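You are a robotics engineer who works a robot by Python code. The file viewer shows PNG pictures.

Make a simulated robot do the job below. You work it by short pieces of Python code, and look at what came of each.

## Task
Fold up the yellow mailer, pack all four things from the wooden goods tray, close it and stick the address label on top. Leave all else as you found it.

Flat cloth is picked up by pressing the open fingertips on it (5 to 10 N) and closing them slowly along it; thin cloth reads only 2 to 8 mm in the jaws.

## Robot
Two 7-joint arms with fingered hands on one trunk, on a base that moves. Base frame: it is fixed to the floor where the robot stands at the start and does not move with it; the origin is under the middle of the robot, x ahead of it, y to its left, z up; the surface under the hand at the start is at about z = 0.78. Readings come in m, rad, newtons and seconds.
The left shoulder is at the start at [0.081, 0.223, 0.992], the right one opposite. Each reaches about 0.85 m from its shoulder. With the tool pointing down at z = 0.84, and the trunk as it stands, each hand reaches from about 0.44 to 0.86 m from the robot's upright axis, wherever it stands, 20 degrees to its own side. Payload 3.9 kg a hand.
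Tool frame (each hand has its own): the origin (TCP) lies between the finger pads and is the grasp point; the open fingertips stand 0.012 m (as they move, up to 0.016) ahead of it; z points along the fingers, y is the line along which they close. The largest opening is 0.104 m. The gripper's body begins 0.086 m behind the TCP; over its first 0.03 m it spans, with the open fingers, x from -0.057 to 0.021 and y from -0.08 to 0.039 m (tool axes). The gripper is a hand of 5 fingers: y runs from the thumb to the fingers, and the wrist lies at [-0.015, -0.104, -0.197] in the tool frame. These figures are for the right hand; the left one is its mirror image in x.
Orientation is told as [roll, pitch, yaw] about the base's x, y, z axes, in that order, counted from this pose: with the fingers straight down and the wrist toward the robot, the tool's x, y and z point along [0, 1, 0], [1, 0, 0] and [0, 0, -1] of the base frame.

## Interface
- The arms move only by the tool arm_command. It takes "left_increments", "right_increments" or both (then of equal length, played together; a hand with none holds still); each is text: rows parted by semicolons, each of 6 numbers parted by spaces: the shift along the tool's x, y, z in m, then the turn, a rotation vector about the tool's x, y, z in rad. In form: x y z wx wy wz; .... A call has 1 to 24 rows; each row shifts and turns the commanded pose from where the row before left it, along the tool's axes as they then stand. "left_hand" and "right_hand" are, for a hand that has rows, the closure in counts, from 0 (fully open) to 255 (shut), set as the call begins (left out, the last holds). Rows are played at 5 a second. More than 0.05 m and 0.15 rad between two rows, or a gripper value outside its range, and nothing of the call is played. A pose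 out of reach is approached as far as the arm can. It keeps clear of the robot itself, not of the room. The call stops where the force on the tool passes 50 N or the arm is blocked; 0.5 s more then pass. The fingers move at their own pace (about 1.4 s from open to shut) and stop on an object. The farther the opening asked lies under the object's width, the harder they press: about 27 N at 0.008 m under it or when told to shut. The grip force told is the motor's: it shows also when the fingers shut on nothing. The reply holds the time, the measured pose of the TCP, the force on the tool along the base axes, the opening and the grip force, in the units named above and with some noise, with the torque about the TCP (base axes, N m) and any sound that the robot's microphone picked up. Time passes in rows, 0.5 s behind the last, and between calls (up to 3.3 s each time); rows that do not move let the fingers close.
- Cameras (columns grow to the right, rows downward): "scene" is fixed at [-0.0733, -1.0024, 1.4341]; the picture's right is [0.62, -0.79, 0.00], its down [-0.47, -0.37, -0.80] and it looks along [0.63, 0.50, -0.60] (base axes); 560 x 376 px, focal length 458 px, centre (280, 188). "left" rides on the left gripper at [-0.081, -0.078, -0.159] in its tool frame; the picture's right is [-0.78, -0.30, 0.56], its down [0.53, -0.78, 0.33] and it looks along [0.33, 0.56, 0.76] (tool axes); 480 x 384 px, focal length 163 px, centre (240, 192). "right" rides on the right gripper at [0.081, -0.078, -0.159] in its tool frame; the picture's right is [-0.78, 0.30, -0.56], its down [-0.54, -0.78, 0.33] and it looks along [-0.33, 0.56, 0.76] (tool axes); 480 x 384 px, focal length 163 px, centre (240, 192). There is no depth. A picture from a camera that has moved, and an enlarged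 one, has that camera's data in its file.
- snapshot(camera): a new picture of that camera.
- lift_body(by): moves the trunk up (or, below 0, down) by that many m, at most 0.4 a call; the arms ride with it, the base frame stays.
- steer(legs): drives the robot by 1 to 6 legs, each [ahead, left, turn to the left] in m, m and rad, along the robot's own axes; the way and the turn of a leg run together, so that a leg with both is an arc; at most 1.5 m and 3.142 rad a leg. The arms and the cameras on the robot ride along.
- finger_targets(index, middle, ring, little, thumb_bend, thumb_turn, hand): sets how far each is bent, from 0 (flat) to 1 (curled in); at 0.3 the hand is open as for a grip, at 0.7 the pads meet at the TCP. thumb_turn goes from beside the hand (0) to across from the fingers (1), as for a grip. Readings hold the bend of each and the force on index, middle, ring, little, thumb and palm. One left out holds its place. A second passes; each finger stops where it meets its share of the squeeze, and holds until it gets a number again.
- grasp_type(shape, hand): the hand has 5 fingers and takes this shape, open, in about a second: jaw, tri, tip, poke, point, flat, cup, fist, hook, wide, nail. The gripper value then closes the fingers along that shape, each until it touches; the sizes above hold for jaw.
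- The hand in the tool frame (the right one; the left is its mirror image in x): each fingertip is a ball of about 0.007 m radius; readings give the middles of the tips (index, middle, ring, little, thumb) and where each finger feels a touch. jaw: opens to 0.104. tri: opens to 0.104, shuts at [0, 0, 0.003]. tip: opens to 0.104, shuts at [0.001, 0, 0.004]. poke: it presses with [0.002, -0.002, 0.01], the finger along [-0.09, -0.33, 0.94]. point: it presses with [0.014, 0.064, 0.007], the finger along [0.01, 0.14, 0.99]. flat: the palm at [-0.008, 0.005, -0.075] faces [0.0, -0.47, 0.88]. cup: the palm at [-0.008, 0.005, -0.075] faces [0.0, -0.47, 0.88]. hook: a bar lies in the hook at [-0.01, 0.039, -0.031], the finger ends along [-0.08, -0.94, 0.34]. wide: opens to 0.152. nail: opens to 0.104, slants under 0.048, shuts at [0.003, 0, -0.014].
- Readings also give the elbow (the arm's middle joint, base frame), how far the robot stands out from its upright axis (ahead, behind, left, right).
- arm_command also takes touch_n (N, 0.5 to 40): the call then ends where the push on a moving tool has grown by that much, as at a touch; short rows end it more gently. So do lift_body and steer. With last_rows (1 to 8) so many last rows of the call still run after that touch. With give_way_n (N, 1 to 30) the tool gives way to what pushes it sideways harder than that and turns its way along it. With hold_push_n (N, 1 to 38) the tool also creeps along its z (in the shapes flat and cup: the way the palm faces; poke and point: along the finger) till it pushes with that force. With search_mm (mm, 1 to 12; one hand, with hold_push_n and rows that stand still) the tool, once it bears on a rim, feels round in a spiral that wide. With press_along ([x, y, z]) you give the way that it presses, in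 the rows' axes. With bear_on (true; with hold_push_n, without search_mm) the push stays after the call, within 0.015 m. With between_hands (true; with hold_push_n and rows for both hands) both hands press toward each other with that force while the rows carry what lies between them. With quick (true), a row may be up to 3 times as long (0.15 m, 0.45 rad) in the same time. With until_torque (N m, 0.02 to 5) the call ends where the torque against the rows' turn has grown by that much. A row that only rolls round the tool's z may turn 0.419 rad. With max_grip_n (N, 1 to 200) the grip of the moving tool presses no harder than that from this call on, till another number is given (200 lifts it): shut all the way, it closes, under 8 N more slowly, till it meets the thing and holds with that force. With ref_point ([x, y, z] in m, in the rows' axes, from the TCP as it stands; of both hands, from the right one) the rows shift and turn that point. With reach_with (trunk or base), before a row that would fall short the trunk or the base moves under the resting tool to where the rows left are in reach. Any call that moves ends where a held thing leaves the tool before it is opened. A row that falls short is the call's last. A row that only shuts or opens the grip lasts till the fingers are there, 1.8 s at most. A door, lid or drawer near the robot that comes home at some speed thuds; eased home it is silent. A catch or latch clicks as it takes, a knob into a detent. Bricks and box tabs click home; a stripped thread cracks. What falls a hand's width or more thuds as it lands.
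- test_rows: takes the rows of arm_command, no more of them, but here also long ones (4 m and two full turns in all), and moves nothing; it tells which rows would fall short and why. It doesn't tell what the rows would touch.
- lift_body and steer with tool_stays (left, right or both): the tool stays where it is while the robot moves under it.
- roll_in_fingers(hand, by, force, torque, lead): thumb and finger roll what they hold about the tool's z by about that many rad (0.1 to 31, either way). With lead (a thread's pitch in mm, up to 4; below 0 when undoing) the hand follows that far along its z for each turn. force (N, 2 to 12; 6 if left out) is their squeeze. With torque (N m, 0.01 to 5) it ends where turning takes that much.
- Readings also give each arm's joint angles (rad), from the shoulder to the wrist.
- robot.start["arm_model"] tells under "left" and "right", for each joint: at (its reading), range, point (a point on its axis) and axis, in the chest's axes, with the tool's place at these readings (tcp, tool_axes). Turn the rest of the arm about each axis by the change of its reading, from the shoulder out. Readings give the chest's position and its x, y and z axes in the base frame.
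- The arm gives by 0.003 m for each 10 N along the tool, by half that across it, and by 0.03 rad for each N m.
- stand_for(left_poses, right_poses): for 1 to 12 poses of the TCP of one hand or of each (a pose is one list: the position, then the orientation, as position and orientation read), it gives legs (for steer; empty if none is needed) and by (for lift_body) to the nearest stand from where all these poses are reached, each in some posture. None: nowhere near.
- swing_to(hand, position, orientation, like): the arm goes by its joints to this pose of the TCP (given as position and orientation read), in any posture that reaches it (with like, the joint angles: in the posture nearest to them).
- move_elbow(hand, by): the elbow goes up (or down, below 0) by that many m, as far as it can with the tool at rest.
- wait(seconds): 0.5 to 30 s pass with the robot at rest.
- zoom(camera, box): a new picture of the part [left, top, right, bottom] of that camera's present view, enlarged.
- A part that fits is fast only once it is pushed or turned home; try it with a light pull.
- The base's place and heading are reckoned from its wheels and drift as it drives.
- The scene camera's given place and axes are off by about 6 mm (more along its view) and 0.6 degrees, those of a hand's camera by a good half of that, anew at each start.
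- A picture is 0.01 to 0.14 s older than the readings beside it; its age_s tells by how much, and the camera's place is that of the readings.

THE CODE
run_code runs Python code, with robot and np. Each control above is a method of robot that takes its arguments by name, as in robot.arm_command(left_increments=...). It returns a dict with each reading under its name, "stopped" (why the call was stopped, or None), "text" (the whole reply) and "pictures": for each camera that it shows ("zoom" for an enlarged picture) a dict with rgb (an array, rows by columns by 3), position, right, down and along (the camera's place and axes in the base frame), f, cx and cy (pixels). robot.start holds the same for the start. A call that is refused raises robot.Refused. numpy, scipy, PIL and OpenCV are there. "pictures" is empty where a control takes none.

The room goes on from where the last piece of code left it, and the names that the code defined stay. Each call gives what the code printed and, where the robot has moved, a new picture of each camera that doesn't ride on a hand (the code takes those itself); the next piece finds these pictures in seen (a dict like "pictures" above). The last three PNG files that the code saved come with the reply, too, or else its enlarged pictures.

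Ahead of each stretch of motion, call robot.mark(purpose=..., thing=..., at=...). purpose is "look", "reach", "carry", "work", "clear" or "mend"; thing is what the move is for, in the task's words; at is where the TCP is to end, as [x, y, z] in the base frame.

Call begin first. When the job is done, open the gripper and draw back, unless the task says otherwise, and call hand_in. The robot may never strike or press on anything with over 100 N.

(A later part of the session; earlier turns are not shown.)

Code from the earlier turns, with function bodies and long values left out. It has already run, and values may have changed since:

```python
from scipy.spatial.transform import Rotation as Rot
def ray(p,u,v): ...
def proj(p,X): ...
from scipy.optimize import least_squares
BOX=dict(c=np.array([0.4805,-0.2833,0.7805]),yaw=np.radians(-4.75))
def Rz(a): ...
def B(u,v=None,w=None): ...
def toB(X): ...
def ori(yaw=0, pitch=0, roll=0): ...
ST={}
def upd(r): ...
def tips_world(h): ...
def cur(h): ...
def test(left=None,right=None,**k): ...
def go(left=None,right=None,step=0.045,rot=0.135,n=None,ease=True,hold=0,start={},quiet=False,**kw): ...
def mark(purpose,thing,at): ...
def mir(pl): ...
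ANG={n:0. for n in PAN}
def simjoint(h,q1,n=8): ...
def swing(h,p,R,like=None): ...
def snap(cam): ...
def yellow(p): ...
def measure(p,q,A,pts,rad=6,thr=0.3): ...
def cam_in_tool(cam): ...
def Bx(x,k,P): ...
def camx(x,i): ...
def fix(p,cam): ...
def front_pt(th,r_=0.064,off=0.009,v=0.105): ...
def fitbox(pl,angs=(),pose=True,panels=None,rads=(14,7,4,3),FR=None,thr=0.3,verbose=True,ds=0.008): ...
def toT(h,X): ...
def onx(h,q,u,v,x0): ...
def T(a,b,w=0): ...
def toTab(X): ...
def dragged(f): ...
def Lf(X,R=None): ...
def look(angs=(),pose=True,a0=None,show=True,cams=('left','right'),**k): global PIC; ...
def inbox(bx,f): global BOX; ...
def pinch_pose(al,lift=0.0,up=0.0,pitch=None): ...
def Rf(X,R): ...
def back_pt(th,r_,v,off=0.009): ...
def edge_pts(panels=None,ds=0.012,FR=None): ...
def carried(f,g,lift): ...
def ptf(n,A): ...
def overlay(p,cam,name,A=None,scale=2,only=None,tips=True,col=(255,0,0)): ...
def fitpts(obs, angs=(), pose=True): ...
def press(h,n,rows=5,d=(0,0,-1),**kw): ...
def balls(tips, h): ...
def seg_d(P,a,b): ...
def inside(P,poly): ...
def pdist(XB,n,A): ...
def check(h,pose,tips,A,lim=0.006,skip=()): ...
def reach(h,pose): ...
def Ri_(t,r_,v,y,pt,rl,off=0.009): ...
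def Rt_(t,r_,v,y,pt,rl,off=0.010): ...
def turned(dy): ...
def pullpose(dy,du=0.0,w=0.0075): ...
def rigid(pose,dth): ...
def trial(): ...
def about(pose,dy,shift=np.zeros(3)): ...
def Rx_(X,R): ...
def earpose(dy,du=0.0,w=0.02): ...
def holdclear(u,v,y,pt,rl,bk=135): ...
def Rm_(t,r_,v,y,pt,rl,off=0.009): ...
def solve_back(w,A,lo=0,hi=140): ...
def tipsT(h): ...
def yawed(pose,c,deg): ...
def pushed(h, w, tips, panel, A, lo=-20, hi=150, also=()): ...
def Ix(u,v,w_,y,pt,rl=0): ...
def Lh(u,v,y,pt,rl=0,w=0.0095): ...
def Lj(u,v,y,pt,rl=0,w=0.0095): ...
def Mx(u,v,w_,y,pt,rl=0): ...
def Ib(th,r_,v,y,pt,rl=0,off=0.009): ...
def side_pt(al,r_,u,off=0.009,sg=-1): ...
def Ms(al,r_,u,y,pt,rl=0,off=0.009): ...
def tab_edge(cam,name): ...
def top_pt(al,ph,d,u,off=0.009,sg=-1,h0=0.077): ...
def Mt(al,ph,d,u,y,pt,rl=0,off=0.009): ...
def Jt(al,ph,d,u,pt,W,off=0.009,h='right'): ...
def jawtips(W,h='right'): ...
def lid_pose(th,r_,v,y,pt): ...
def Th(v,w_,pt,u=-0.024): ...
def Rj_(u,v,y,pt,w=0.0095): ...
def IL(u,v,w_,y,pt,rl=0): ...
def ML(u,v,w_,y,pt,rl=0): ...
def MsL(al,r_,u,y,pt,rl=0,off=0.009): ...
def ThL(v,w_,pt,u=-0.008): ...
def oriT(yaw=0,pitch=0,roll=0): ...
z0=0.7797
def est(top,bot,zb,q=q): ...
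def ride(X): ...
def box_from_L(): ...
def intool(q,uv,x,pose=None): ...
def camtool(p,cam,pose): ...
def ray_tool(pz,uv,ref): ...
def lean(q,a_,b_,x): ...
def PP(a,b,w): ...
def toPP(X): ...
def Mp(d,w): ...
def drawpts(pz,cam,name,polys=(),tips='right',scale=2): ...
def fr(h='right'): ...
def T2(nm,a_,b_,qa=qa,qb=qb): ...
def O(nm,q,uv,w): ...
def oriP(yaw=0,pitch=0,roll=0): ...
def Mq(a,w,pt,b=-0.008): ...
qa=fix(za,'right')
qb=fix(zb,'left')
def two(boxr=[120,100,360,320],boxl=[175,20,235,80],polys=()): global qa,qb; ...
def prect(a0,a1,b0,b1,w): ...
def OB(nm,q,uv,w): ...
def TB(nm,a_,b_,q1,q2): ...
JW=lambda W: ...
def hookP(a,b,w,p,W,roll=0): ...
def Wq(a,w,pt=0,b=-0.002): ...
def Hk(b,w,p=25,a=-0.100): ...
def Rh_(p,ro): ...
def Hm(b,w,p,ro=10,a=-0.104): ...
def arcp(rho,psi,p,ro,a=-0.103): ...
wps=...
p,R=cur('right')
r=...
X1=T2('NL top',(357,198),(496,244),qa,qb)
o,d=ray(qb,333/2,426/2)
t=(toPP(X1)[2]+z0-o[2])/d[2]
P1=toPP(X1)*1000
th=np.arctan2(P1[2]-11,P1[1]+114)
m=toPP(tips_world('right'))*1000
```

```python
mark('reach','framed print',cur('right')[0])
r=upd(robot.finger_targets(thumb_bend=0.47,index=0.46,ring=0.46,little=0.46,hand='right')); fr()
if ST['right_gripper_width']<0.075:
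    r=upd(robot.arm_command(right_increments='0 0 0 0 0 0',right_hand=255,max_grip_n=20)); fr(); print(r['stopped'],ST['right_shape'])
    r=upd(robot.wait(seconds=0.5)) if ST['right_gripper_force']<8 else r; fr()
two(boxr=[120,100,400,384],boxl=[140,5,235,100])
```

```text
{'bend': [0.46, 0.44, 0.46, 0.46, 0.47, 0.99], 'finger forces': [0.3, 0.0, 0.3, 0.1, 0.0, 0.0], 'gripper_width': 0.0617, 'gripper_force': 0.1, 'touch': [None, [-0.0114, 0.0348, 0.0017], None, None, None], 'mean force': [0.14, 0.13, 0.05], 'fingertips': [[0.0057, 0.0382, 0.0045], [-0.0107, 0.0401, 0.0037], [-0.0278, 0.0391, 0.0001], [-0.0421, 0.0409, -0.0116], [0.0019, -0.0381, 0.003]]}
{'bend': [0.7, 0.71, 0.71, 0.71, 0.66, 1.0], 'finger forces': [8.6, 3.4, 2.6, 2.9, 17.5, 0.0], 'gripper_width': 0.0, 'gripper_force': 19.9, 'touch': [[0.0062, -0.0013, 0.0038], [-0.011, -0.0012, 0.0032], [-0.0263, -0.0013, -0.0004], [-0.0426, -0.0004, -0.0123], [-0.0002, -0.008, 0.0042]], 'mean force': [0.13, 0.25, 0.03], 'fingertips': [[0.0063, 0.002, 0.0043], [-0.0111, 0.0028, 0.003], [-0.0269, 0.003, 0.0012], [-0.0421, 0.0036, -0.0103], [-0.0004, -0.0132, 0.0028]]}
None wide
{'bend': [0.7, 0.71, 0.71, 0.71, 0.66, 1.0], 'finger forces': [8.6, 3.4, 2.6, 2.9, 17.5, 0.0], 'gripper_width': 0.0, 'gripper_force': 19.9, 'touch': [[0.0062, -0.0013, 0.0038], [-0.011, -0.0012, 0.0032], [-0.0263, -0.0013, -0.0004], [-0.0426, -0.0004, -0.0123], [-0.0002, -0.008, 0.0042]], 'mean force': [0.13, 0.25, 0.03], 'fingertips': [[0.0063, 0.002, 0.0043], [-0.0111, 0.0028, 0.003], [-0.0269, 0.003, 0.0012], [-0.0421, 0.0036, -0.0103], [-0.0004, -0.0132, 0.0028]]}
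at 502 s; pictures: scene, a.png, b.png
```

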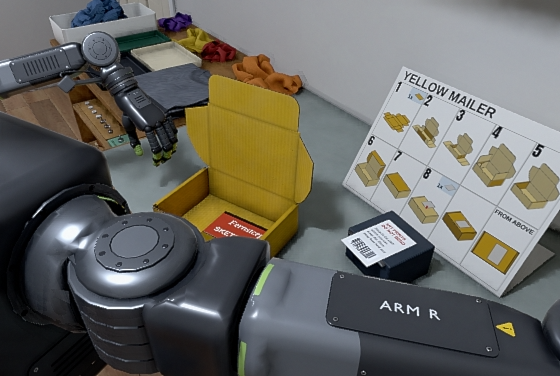

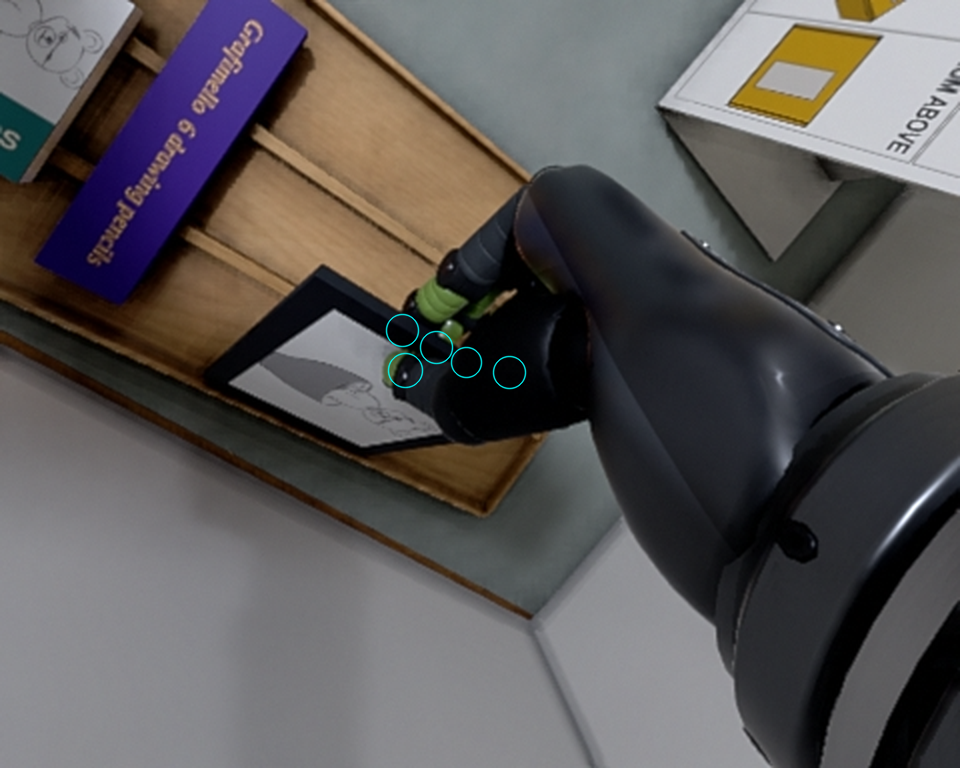

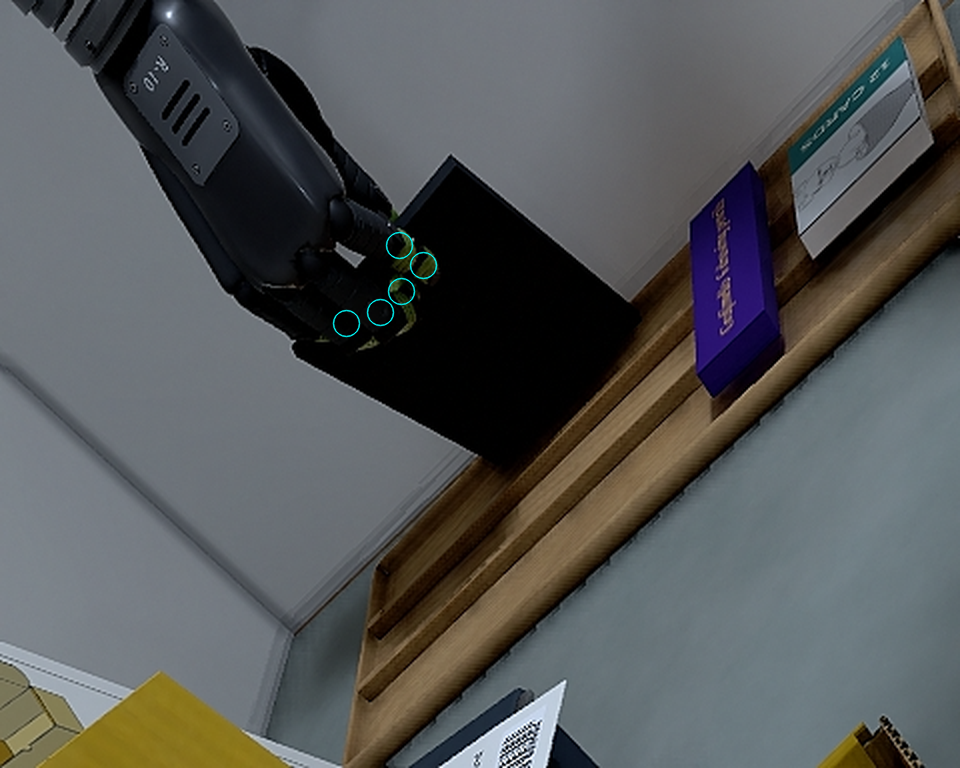

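```python
p,R=cur('right')
Rw=[(p+[0,0,0.04],R),(T(0.33,-0.79,0.215),oriT(97,-38)),(T(0.21,-0.60,0.245),oriT(103,-38)),(B(-0.045,-0.16,0.245),ori(90,-38)),(B(-0.03,-0.03,0.24),ori(90,-38)),(B(-0.0075,0.01,0.205),ori(90,-38))]
r=test(right=Rw,step=0.04)
mark('carry','framed print',Rw[-1][0])
if 'every row' in r['text']:
    r=go(right=Rw[:1],n=3,ease=False,quiet=True); print(r['stopped']); fr()
    if not r['stopped'] and ST['right_gripper_force']>10:
        r=go(right=Rw[1:],step=0.04); fr(); print('elbow',np.round(toTab(np.array(ST['right_elbow'])),3))
look((),pose=False)
```

```text
22 rows: every row is in reach
right fingertips at the last pose, as now bent (base frame): [[0.409, -0.471, 0.981], [0.426, -0.469, 0.981], [0.442, -0.466, 0.983], [0.457, -0.457, 0.992], [0.416, -0.482, 0.991]]
None
{'bend': [0.68, 0.71, 0.72, 0.72, 0.68, 1.0], 'finger forces': [12.8, 4.8, 1.2, 0.0, 18.5, 0.0], 'gripper_width': 0.0, 'gripper_force': 20.4, 'touch': [[0.0056, 0.0011, 0.0048], [-0.0097, -0.0026, 0.0027], [-0.0261, -0.0053, -0.0006], None, [0.0004, -0.0059, 0.003]], 'mean force': [0.13, 0.25, 0.03], 'fingertips': [[0.0039, 0.0045, 0.005], [-0.0111, 0.0028, 0.003], [-0.028, -0.0003, -0.0003], [-0.0414, 0.0015, -0.0116], [0.0029, -0.0101, 0.0029]]}
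  > right_touch: [[0.0057, 0.0015, 0.0047], [-0.0099, -0.0022, 0.0041], [-0.027, -0.0046, -0.0006], -, [-0.0006, -0.0059, 0.0027]]
  > right joints allow a turn about the tool's z of: [2.094, -1.047]
L tcpB [ -6.5 200.3 124.7] ypr [-91.9   0.3  -0.1] F_B [0.5 0.1 0.7] w 0.0432 ff [0.0, 0.0, 0.0, 0.0, 0.1, 0.0] q [ 1.15  0.94 -1.04  1.69  1.86 -1.37 -1.02]
R tcpB [ -5.   11.5 203.8] ypr [ 89.5 -38.2  -0.1] F_B [ 0.5 -0.4 -0.9] w 0.0 ff [12.5, 4.4, 3.1, 0.0, 19.6, 0.0] q [ 1.78  0.09 -1.59  1.4   1.71 -1.61 -0.19]
{'bend': [0.68, 0.71, 0.72, 0.72, 0.68, 1.0], 'finger forces': [12.5, 4.4, 3.1, 0.0, 19.6, 0.0], 'gripper_width': 0.0, 'gripper_force': 20.0, 'touch': [[0.0057, 0.0015, 0.0047], [-0.0099, -0.0022, 0.0041], [-0.027, -0.0046, -0.0006], None, [-0.0006, -0.0059, 0.0027]], 'mean force': [0.13, 0.25, 0.03], 'fingertips': [[0.0039, 0.0045, 0.005], [-0.0109, 0.0024, 0.0045], [-0.0275, -0.0002, -0.001], [-0.0414, 0.0015, -0.0116], [0.0007, -0.0114, 0.0029]]}
elbow [ 0.167 -0.437  0.417]
at 508 s; pictures: scene, l.png, r.png
```

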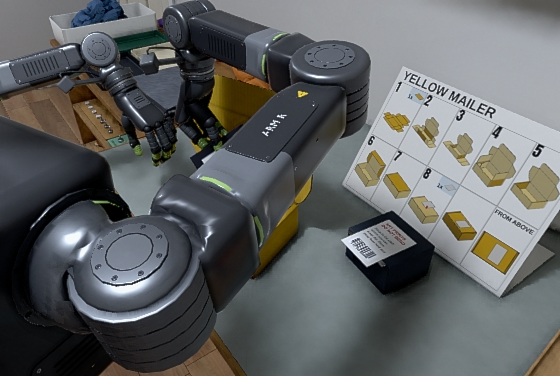

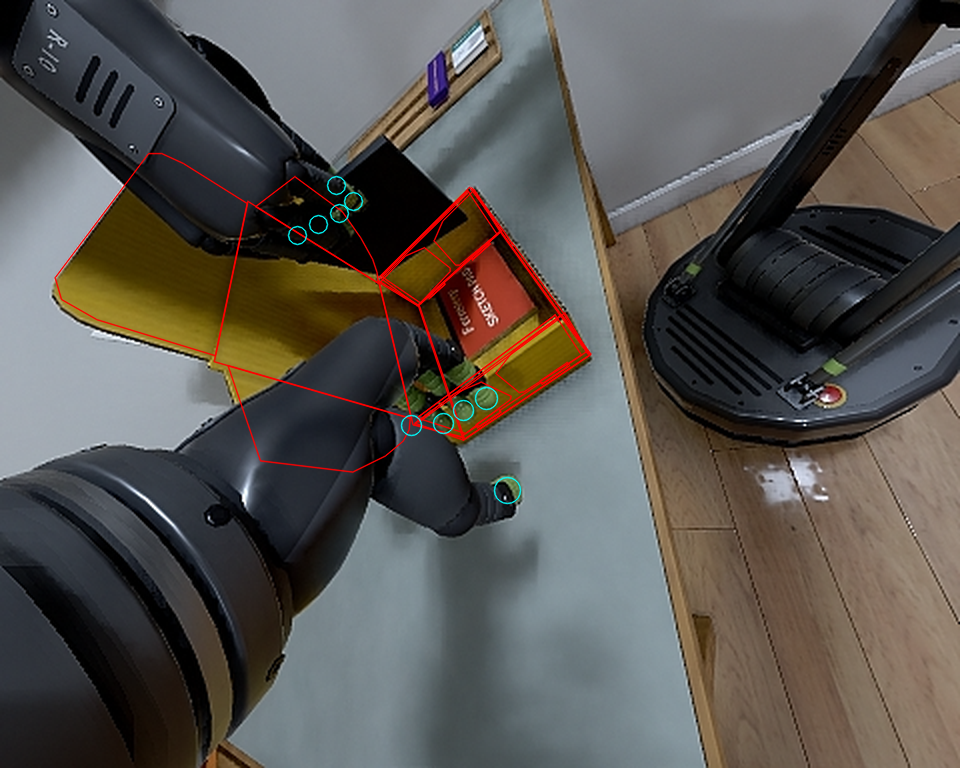

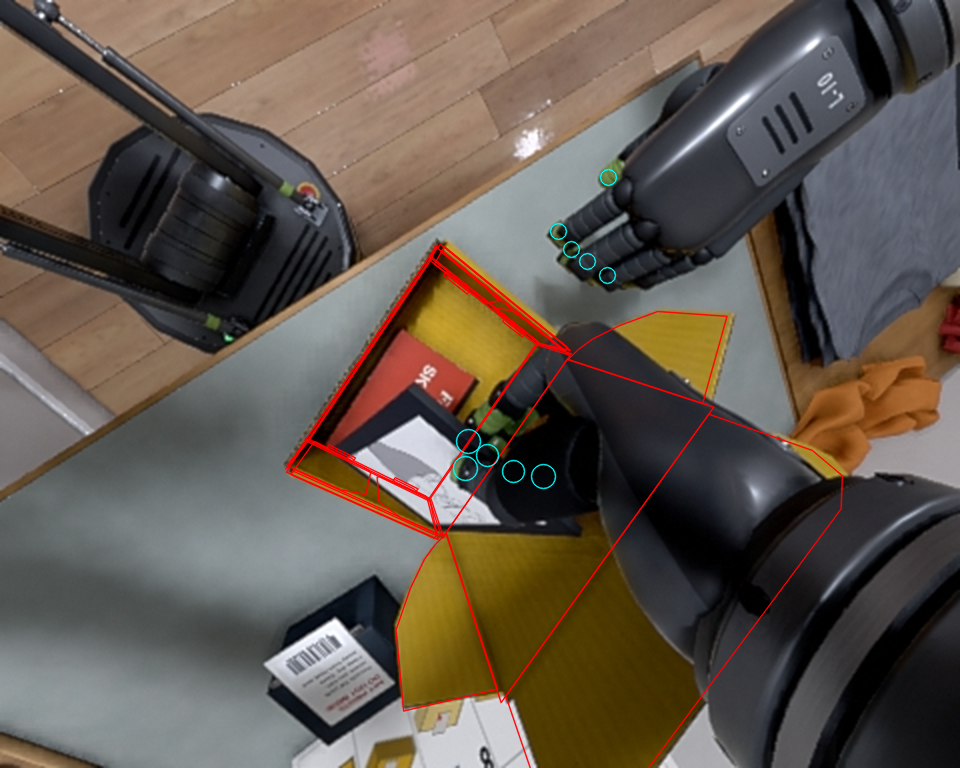

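```python
two(boxr=[150,170,310,290],boxl=[110,55,250,160])
```

```text
at 508 s; pictures: a.png, b.png
```

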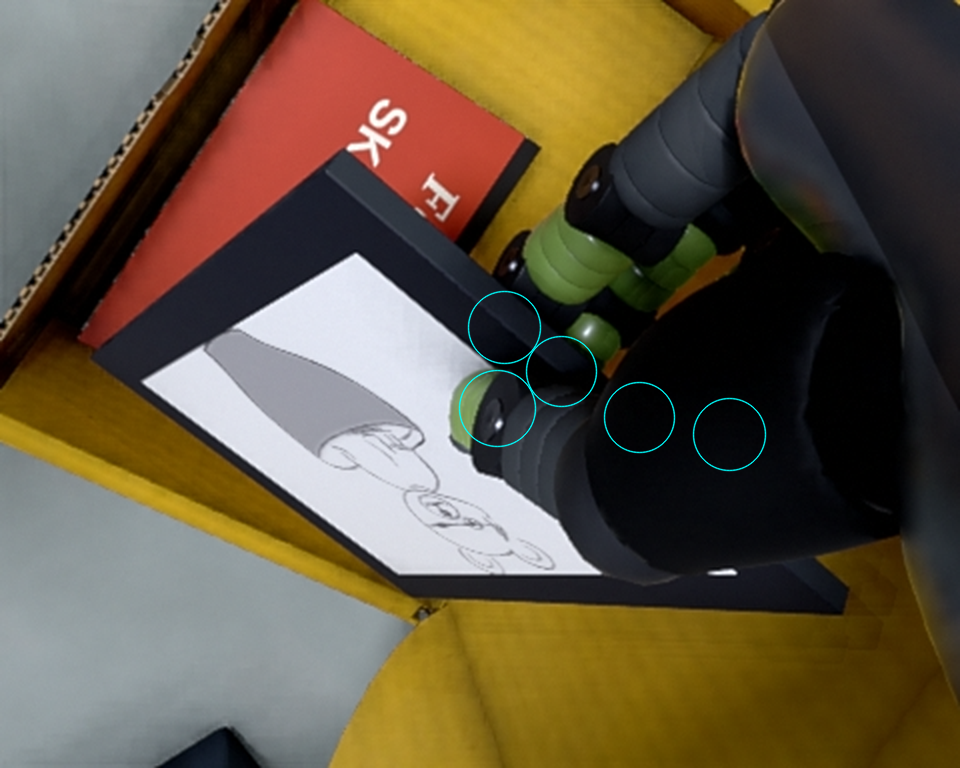

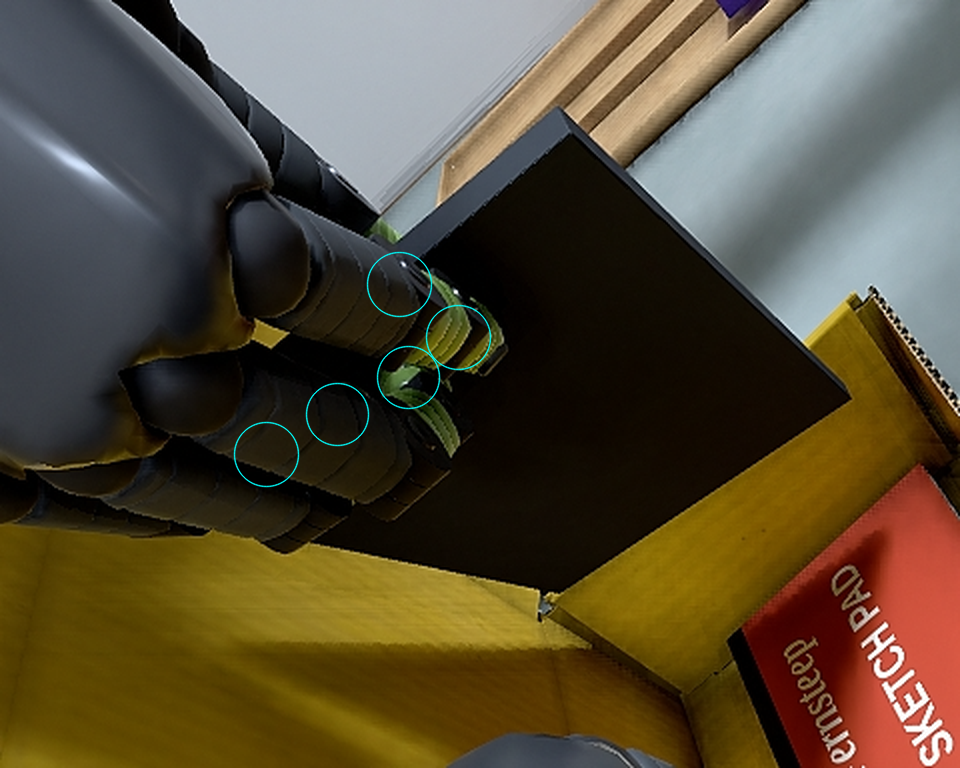

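```python
# plate frame: x across (far +), y along (left/upper +), z face normal; origin centre of the underside
obsP=[(qa,(-65,90,6),(325,166)),(qa,(-65,90,0),(341,147)),(qa,(-65,-90,6),(90,359)),(qa,(65,-90,6),(415,597)),(qa,(65,90,6),(843,614)),(qa,(65,90,0),(849,589)),
      (qb,(-65,90,6),(559,107)),(qb,(-65,90,0),(571,131)),(qb,(-65,-90,0),(850,399)),(qb,(65,-90,0),(549,593))]
def plate_fit(obs,x0):
    def res(x):
        Rp=Rot.from_rotvec(x[3:]).as_matrix(); return np.concatenate([proj(q,B(x[:3]+Rp@np.array(P)/1000))*2-np.array(uv) for q,P,uv in obs])
    s=least_squares(res,x0,x_scale=0.01); print('res',np.round(s.fun)); return s.x
x=plate_fit(obsP,np.array([0,-0.04,0.15,0.9,0,0])); Rp=Rot.from_rotvec(x[3:]).as_matrix()
CORN=np.array([(-65,90,0),(65,90,0),(65,-90,0),(-65,-90,0)])/1000
print(np.round((x[:3]+CORN@Rp.T)*1000,1)); print('ZXY',Rot.from_matrix(Rp).as_euler('ZXY',degrees=True))
p,R=cur('right'); RBw=Rz(BOX['yaw']); INH=(R.T@(B(x[:3])-p),R.T@RBw@Rp); print('tips in plate',np.round((toB(tips_world('right'))-x[:3])@Rp*1000,1))
```

```text
res [-1.  3.  4. -3.  1.  3. -2.  5.  0.  2.  2. -2.  0. -5.  3.  2.  0.  3.  7.  2.]
[[ -56.6   27.3  209.7]
 [  71.2    8.3  223.9]
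 [  70.6 -102.    81.6]
 [ -57.2  -83.    67.5]]
ZXY [ -0.3226  52.2186 -10.2398]
tips in plate [[-17.2  70.8  -4.4]
 [ -2.3  71.3  -4.9]
 [ 14.5  76.8  -5.3]
 [ 27.9  87.3  -9.5]
 [-11.3  73.   10.7]]
at 508 s; pictures: none, as the robot has not moved
```

```python
def plate_pose(th,v,w,u=0.0):
    Rp=Rot.from_euler('x',th,degrees=True).as_matrix(); c=np.array([u,v,w])+Rp@[0,0.09,0]
    R_=Rz(BOX['yaw'])@Rp@INH[1].T; return (B(c)-R_@INH[0],R_)
wps=[plate_pose(52,-0.096,0.055),plate_pose(51,-0.100,0.022)]
mark('carry','framed print',plate_pose(51,-0.1,0.012)[0])
r=go(right=wps,step=0.025,rot=0.08); 
two(boxr=[150,170,310,290],boxl=[150,75,290,185],polys=[[plate_pose(51,-0.1,0.022)[0]+plate_pose(51,-0.1,0.022)[1]@(INH[0]+INH[1]@c) for c in CORN]])
```

```text
> right_touch: [[0.0047, 0.0012, 0.0044], [-0.0103, -0.0023, 0.0034], [-0.0262, -0.005, -0.0004], -, [-0.0012, -0.0059, 0.0034]]
  > right joints allow a turn about the tool's z of: [2.269, -1.047]
L tcpB [ -6.5 200.3 124.7] ypr [-91.9   0.3  -0.1] F_B [ 0.3 -0.2  0.6] w 0.0432 ff [0.0, 0.0, 0.1, 0.0, 0.0, 0.1] q [ 1.15  0.94 -1.05  1.69  1.86 -1.37 -1.02]
R tcpB [-12.7   1.7 150.8] ypr [ 98.3 -38.8   6.3] F_B [-0.9  0.6 -0.4] w 0.0 ff [12.5, 4.3, 3.3, 0.1, 19.6, 0.1] q [ 1.67  0.08 -1.63  1.38  1.71 -1.59 -0.37]
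at 510 s; pictures: scene, a.png, b.png
```

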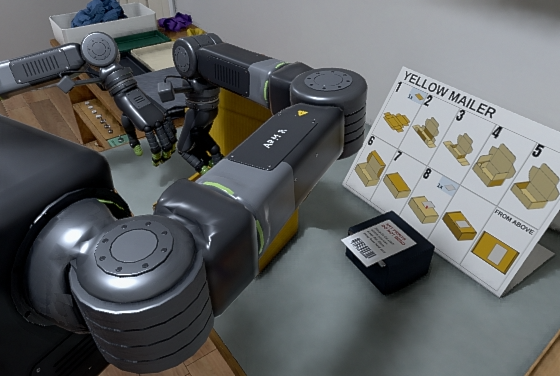

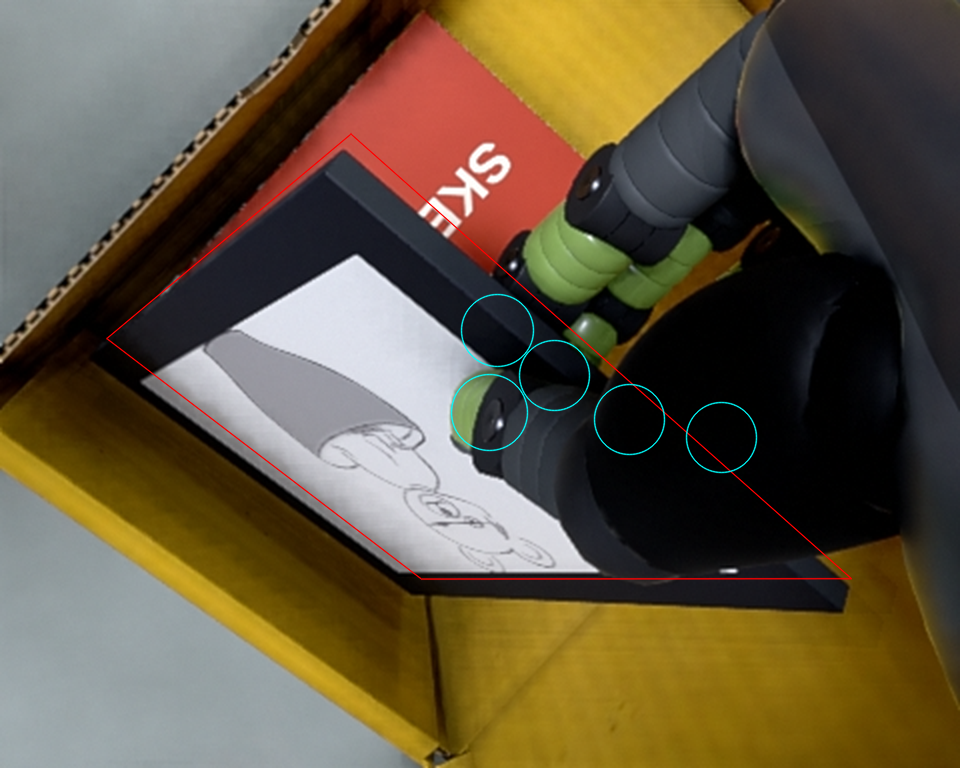

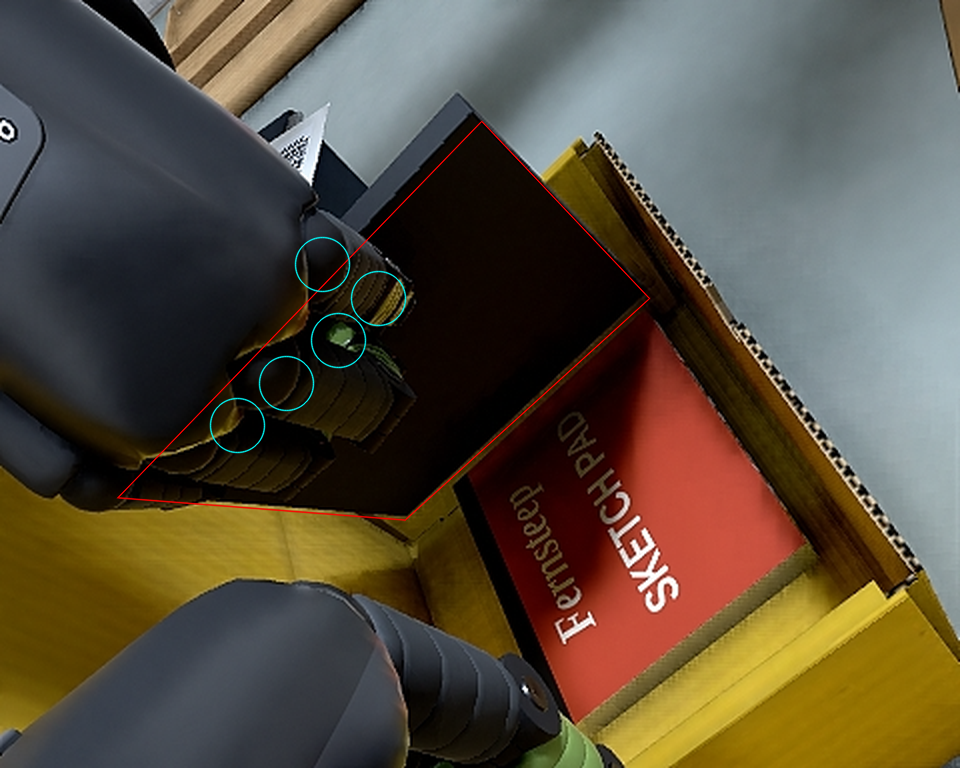

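```python
r=go(right=[plate_pose(50,-0.0995,0.009)],n=3,touch_n=2)
two(boxr=[150,190,260,300],boxl=[195,105,275,170])
```

```text
> right_touch: [[0.005, 0.0005, 0.0049], [-0.0093, -0.0013, 0.0042], [-0.0273, -0.0052, -0.0014], -, [-0.0007, -0.0057, 0.0025]]
  > right joints allow a turn about the tool's z of: [2.269, -0.873]
L tcpB [ -6.6 200.6 124.7] ypr [-91.9   0.3  -0.1] F_B [ 0.8  0.2 -0.2] w 0.0432 ff [0.0, 0.0, 0.0, 0.0, 0.0, 0.1] q [ 1.15  0.94 -1.05  1.69  1.86 -1.37 -1.02]
R tcpB [-13.2   8.2 135.2] ypr [ 97.6 -40.2   6.5] F_B [-0.5  0.4 -0.1] w 0.0 ff [12.5, 4.1, 3.4, 0.1, 19.7, 0.1] q [ 1.66  0.04 -1.67  1.34  1.7  -1.57 -0.36]
at 511 s; pictures: scene, a.png, b.png
```

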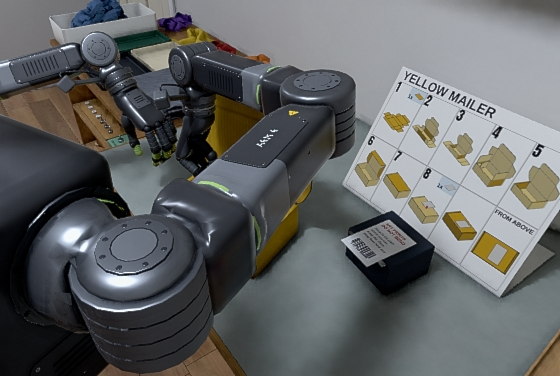

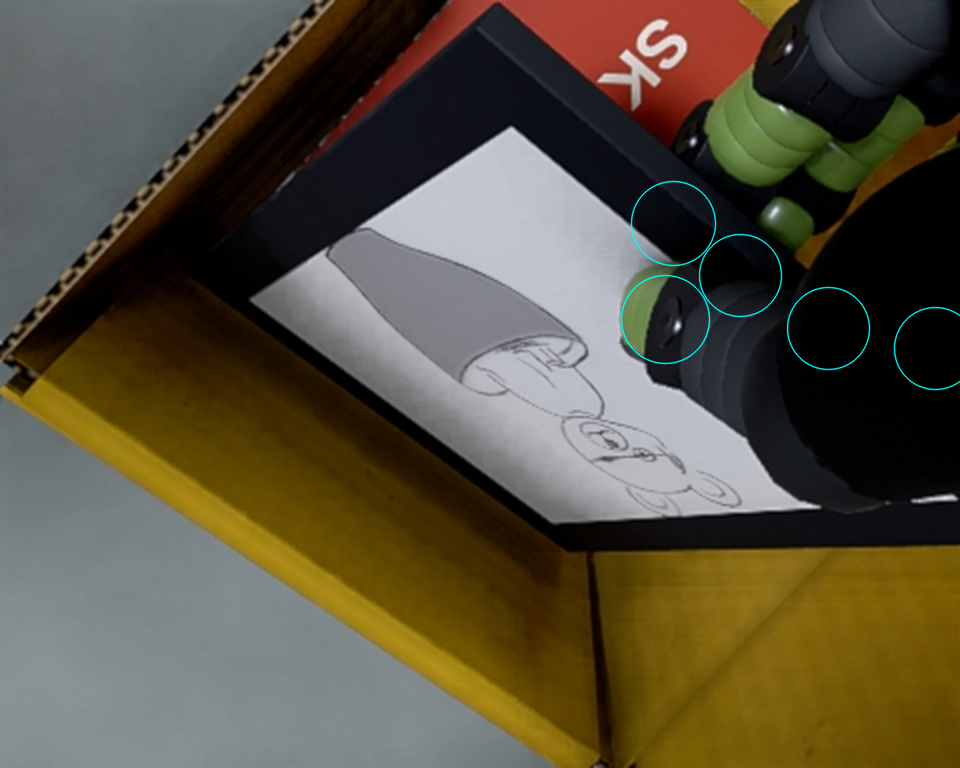

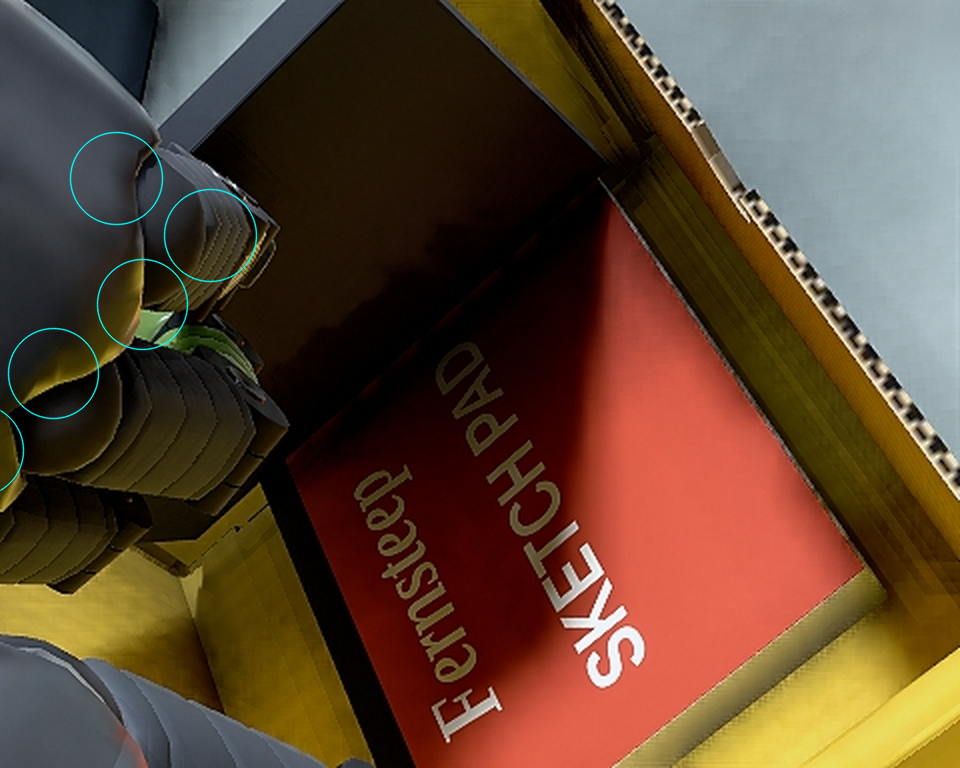

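```python
OB('near corner',qb,(612,166),0.0122); OB('far corner',qb,(185,575),0.0122); OB('pad NL',qb,(865,567),0.0122); OB('floor corner',qb,(203,568),0.0022)
mark('carry','framed print',B(-0.008,0.05,0.03))
r=upd(robot.arm_command(right_increments='0 0 0 0 0 0',right_hand=153)); fr(); print(r['stopped'])
r=upd(robot.finger_targets(thumb_bend=0.0,hand='right')); fr(); TP=np.array(ST['right_fingertips']); print(np.round(toB(tips_world('right'))*1000,1))
two(boxr=[150,130,330,300],boxl=[150,75,290,185])
```

```text
near corner [ -65.4 -104.8   12.2]
far corner [ 71.6 -97.3  12.2]
pad NL [-62.9  37.2  12.2]
floor corner [  71.7 -108.5    2.2]
{'bend': [0.46, 0.46, 0.47, 0.47, 0.47, 1.0], 'finger forces': [0.3, 0.0, 0.1, 0.1, 0.0, 0.0], 'gripper_width': 0.0607, 'gripper_force': 0.1, 'touch': [[0.007, 0.0314, 0.0021], None, None, None, None], 'mean force': [0.0, 0.05, -0.11], 'fingertips': [[0.0057, 0.0386, 0.0035], [-0.0113, 0.0379, 0.0041], [-0.0285, 0.0374, 0.0005], [-0.043, 0.0406, -0.0121], [-0.0005, -0.0398, 0.0024]]}
None
{'bend': [0.46, 0.46, 0.47, 0.47, 0.02, 1.0], 'finger forces': [0.4, 0.0, 0.0, 0.1, 0.0, 0.0], 'gripper_width': 0.1005, 'gripper_force': 0.4, 'touch': [[0.0073, 0.0324, 0.0021], None, None, None, None], 'mean force': [-0.14, 0.19, -0.65], 'fingertips': [[0.0057, 0.0386, 0.0035], [-0.0113, 0.0379, 0.0041], [-0.0285, 0.0374, 0.0005], [-0.043, 0.0406, -0.0121], [-0.0044, -0.076, -0.0069]]}
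[[-25.4  33.  107.7]
 [ -8.5  34.3 105.8]
 [  8.5  38.5 106.9]
 [ 22.3  51.  112.8]
 [  4.4 -44.7 187.8]]
at 514 s; pictures: scene, a.png, b.png
```

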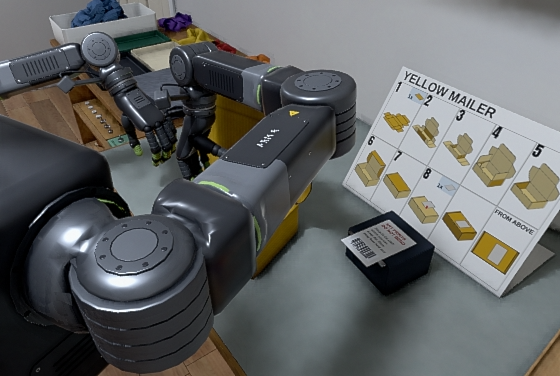

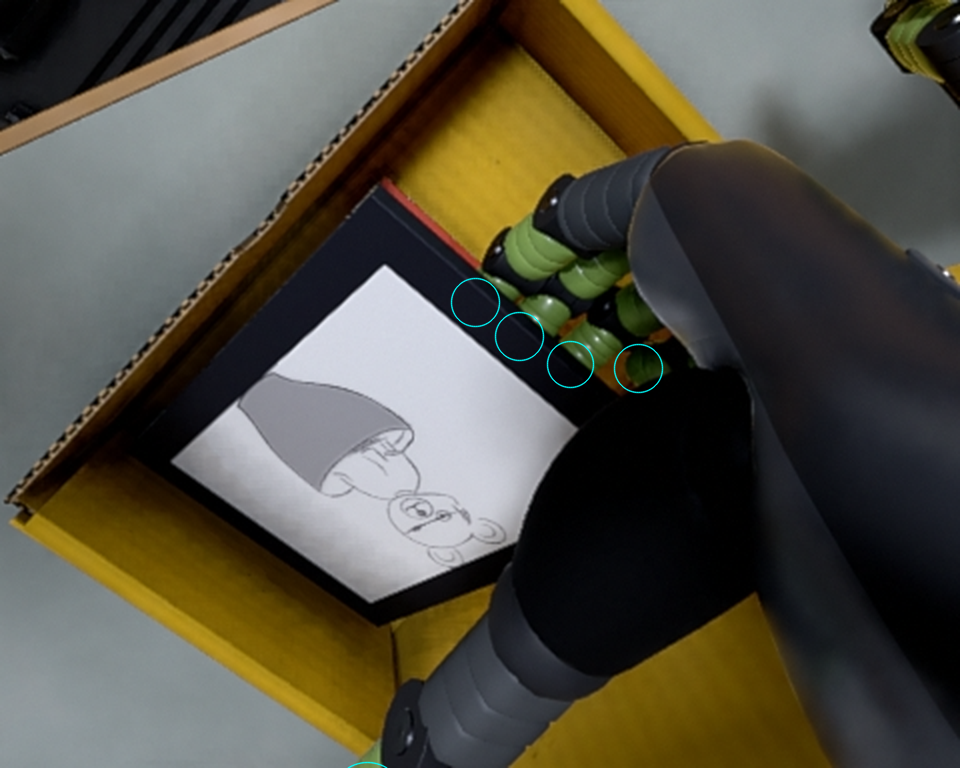

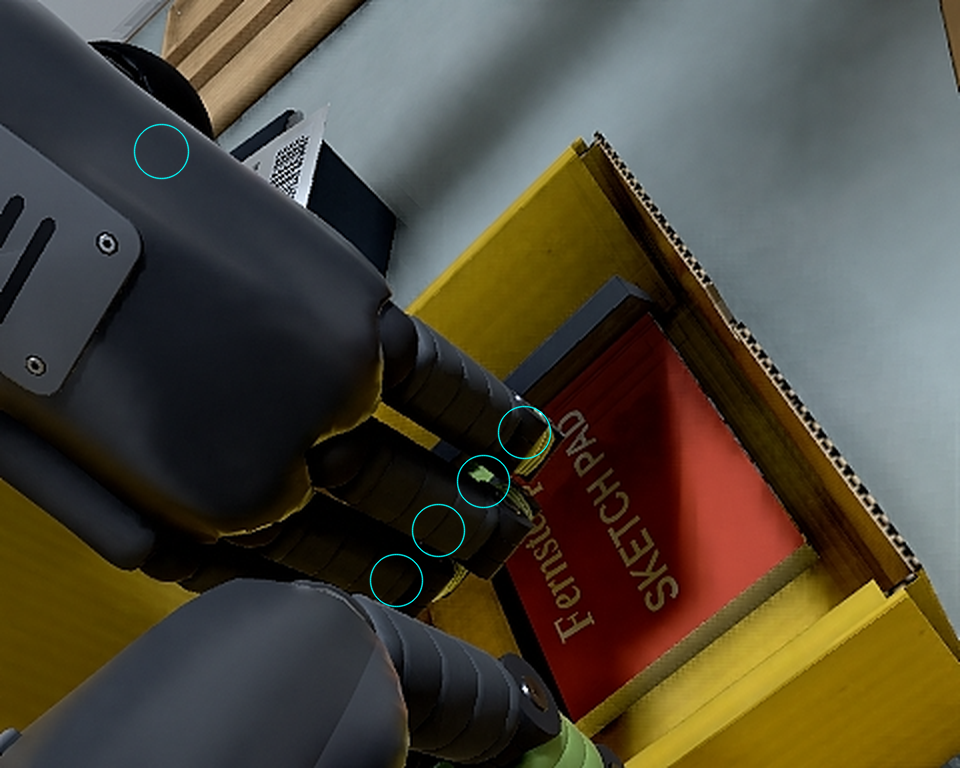

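```python
obsP=[(qa,(-50.5,75.5,6),(385,265)),(qa,(-50.5,-75.5,6),(171,461)),(qa,(50.5,-75.5,6),(371,603)),(qa,(-65,90,6),(371,195)),(qa,(65,-90,6),(380,625)),
      (qb,(-65,90,6),(616,275)),(qb,(-65,90,0),(628,292)),(qb,(-65,-90,0),(654,305))]
x=plate_fit(obsP,np.array([0,-0.03,0.07,0.66,0,0])); Rp=Rot.from_rotvec(x[3:]).as_matrix()
print(np.round((x[:3]+CORN@Rp.T)*1000,1)); print('ZXY',Rot.from_matrix(Rp).as_euler('ZXY',degrees=True)); print('tips in plate',np.round((toB(tips_world('right'))-x[:3])@Rp*1000,1))
OB('R: left floor line',qa,(540,67),.0022);OB('R: left floor line',qa,(620,152),.0022);OB('R: left strip inner',qa,(620,58),.077);OB('R: left strip outer',qa,(650,58),.077)
OB('R: right strip inner',qa,(200,632),.077);OB('R: right strip outer',qa,(195,650),.077);OB('R: right floor',qa,(125,450),.0022)
OB('L: left strip inner',qb,(873,581),.077);OB('L: left strip outer',qb,(890,598),.077);OB('L: right strip inner',qb,(580,152),.077)
```

```text
res [-1. -2. -2.  1.  1. -2. -0. -0. -0.  1. -3. -2.  1.  3.  1.  2.]
[[ -67.9   40.   121.6]
 [  62.    44.1  120.4]
 [  65.5 -100.5   13.3]
 [ -64.4 -104.6   14.6]]
ZXY [ 1.3904 36.489   0.6927]
tips in plate [[-22.5  75.2  -5.9]
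 [ -5.6  74.8  -7.8]
 [ 11.5  78.5  -8.9]
 [ 25.6  91.8 -11.2]
 [  4.   59.8 105.5]]
R: left floor line [-46.1 116.1   2.2]
R: left floor line [  3.2 115.7   2.2]
R: left strip inner [-37.3 118.6  77. ]
R: left strip outer [-30.3 125.5  77. ]
R: right strip inner [  -9.1 -111.4   77. ]
R: right strip outer [  -6.1 -117.5   77. ]
R: right floor [ -64.2 -115.9    2.2]
L: left strip inner [-74.6 117.8  77. ]
L: left strip outer [-75.5 124.5  77. ]
L: right strip inner [ -76.3 -108.4   77. ]
at 514 s; pictures: none, as the robot has not moved
```

```python
r=upd(robot.finger_targets(index=0.385,ring=0.385,little=0.385,hand='right')); TP=np.array(ST['right_fingertips']); print(TP)
def Bm(v,w,p,yw=91,ro=0,u=-0.006): R_=ori(yw,-p,ro); return (B(u,v/1000,w/1000)-R_@TP[1],R_)
def arcb(rho,psi,p,yw=91,ro=0): return Bm(-102.5+rho*np.cos(np.radians(psi)),13+rho*np.sin(np.radians(psi)),p,yw,ro)
wps=[arcb(166,28,36,95,4),arcb(168,20,31,92,1),arcb(171,12,26),arcb(174.5,5.5,21),arcb(177.5,1.2,18)]
fin=[Bm(81,15,11),Bm(87,14.5,3)]
for w in wps[-2:]+fin: print(check('right',w,TP,ANG,lim=0.004))
r=test(right=wps+fin,step=0.025,rot=0.075)
if 'every row' in r['text']:
    r=go(right=wps,step=0.025,rot=0.075); print(np.round(toB(tips_world('right'))*1000,1))
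two(boxr=[100,130,340,384],boxl=[170,85,310,200])
```

```text
[[ 0.0061  0.048   0.0039]
 [-0.0113  0.0379  0.0041]
 [-0.0278  0.0488  0.0001]
 [-0.0418  0.0492 -0.0151]
 [-0.0052 -0.0742 -0.0051]]
['efL:mid0.5 +2in@(-138,191)', 'ebL:ring0.5 +1in@(140,191)', 'oL:ring0.5 +3in@(10,186)', 'sL:ring0.5 +0in@(10,209)', 'iL:ring0.5 -3out@(10,207)']
['efL:mid0.5 -1in@(-127,190)', 'ebL:ring0.5 -2in@(128,190)', 'oL:ring0.5 +1in@(10,175)', 'sL:ring0.3 +2in@(10,211)', 'iL:ring0.5 -4out@(10,218)']
['base:idx1.0 +4in@(-24,91)', 'efL:mid0.5 -2in@(-128,191)', 'ebL:ring0.5 -3in@(130,190)', 'oL:ring0.5 +0in@(10,177)', 'sL:ring0.3 +2in@(10,212)', 'iL:ring0.5 -5out@(10,217)']
['efL:mid0.5 -2in@(-131,191)', 'ebL:ring0.5 -2in@(133,190)', 'oL:ring0.5 +1in@(10,180)', 'sL:mid0.3 +3in@(-8,213)', 'iL:ring0.5 -5out@(10,214)']
11 rows: every row is in reach
right fingertips at the last pose, as now bent (base frame): [[0.385, -0.384, 0.794], [0.403, -0.392, 0.795], [0.419, -0.379, 0.798], [0.433, -0.377, 0.813], [0.41, -0.503, 0.81]]
  > right_touch: [-, [-0.0106, 0.0357, -0.0024], -, -, -]
  > right joints allow a turn about the tool's z of: [2.618, -1.571]
L tcpB [ -6.5 200.4 124.8] ypr [-91.9   0.3  -0.1] F_B [-0.8  0.8  0.4] w 0.0432 ff [0.0, 0.0, 0.0, 0.0, 0.0, 0.0] q [ 1.15  0.94 -1.05  1.68  1.86 -1.37 -1.02]
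R tcpB [-17.8  39.2  33. ] ypr [ 90.8 -18.1   0.1] F_B [ 0.5 -0.8 -0.6] w 0.1083 ff [0.0, 0.3, 0.0, 0.0, 0.0, 0.0] q [ 1.43  0.22 -1.68  1.53  1.45 -1.09 -0.22]
[[-24.5  83.5  14.4]
 [ -7.   74.1  17.3]
 [  9.3  85.9  17.7]
 [ 22.9  90.2  31.8]
 [-11.2 -30.6  61.9]]
at 517 s; pictures: scene, a.png, b.png
```

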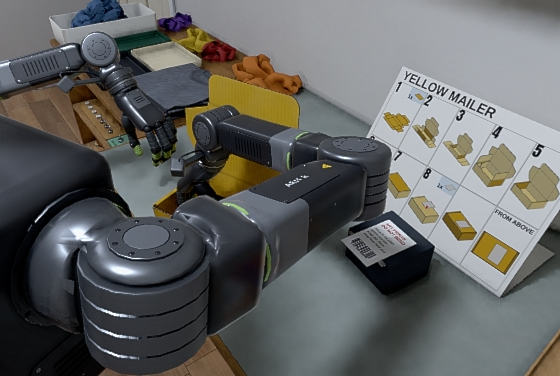

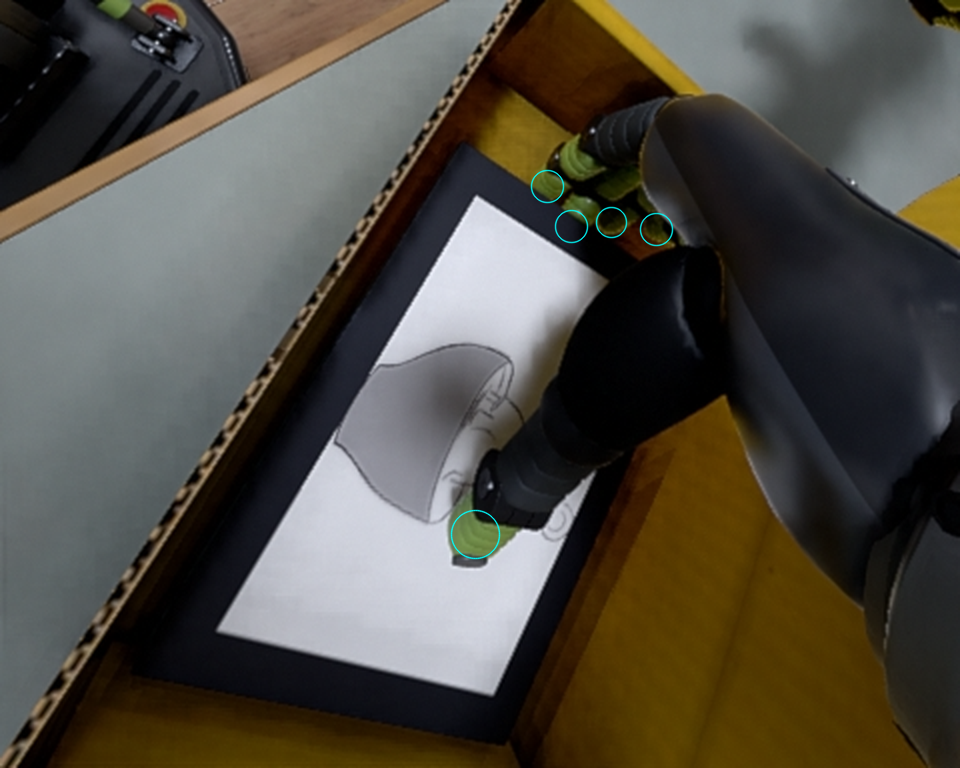

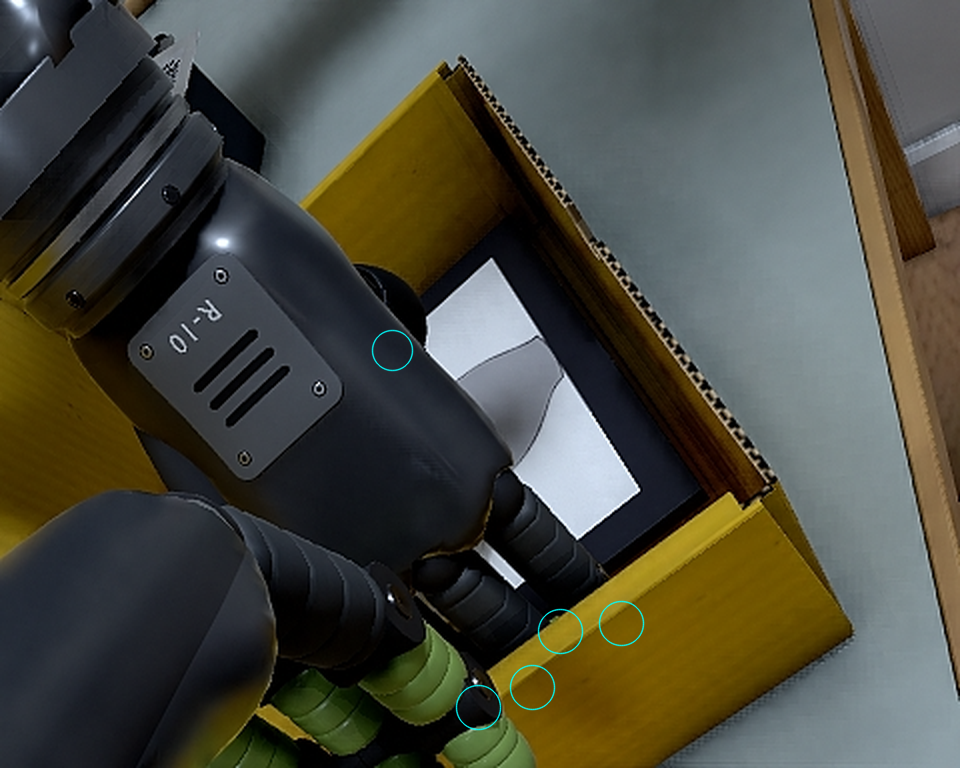

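```python
mark('clear','framed print',Bm(80,110,3)[0])
r=go(right=fin,n=3,ease=False,quiet=True); print(r['stopped'],np.round(toB(tips_world('right'))*1000,1)[1],ST['right_finger forces'])
r=go(right=[Bm(86.5,35,3),Bm(80,80,3,88),Bm(60,115,3,80,0,-0.015)],step=0.04)
two(boxr=[60,100,340,384],boxl=[170,85,310,200])
```

```text
None [-7.6 87.  16.4] [0.0, 0.9, 0.0, 0.1, 0.1, 0.0]
  > right joints allow a turn about the tool's z of: [2.793, -2.967]
L tcpB [ -6.4 200.5 124.5] ypr [-91.9   0.3  -0.1] F_B [0.6 0.4 0.1] w 0.0432 ff [0.1, 0.0, 0.1, 0.1, 0.1, 0.0] q [ 1.15  0.94 -1.05  1.68  1.86 -1.37 -1.03]
R tcpB [-28.7  27.2 120.8] ypr [80.3 -3.2  0. ] F_B [ 0.5 -0.1  0. ] w 0.1098 ff [0.0, 0.0, 0.0, 0.0, 0.1, 0.1] q [ 1.48  0.46 -1.54  1.84  1.4  -0.98  0.04]
at 519 s; pictures: scene, a.png, b.png
```

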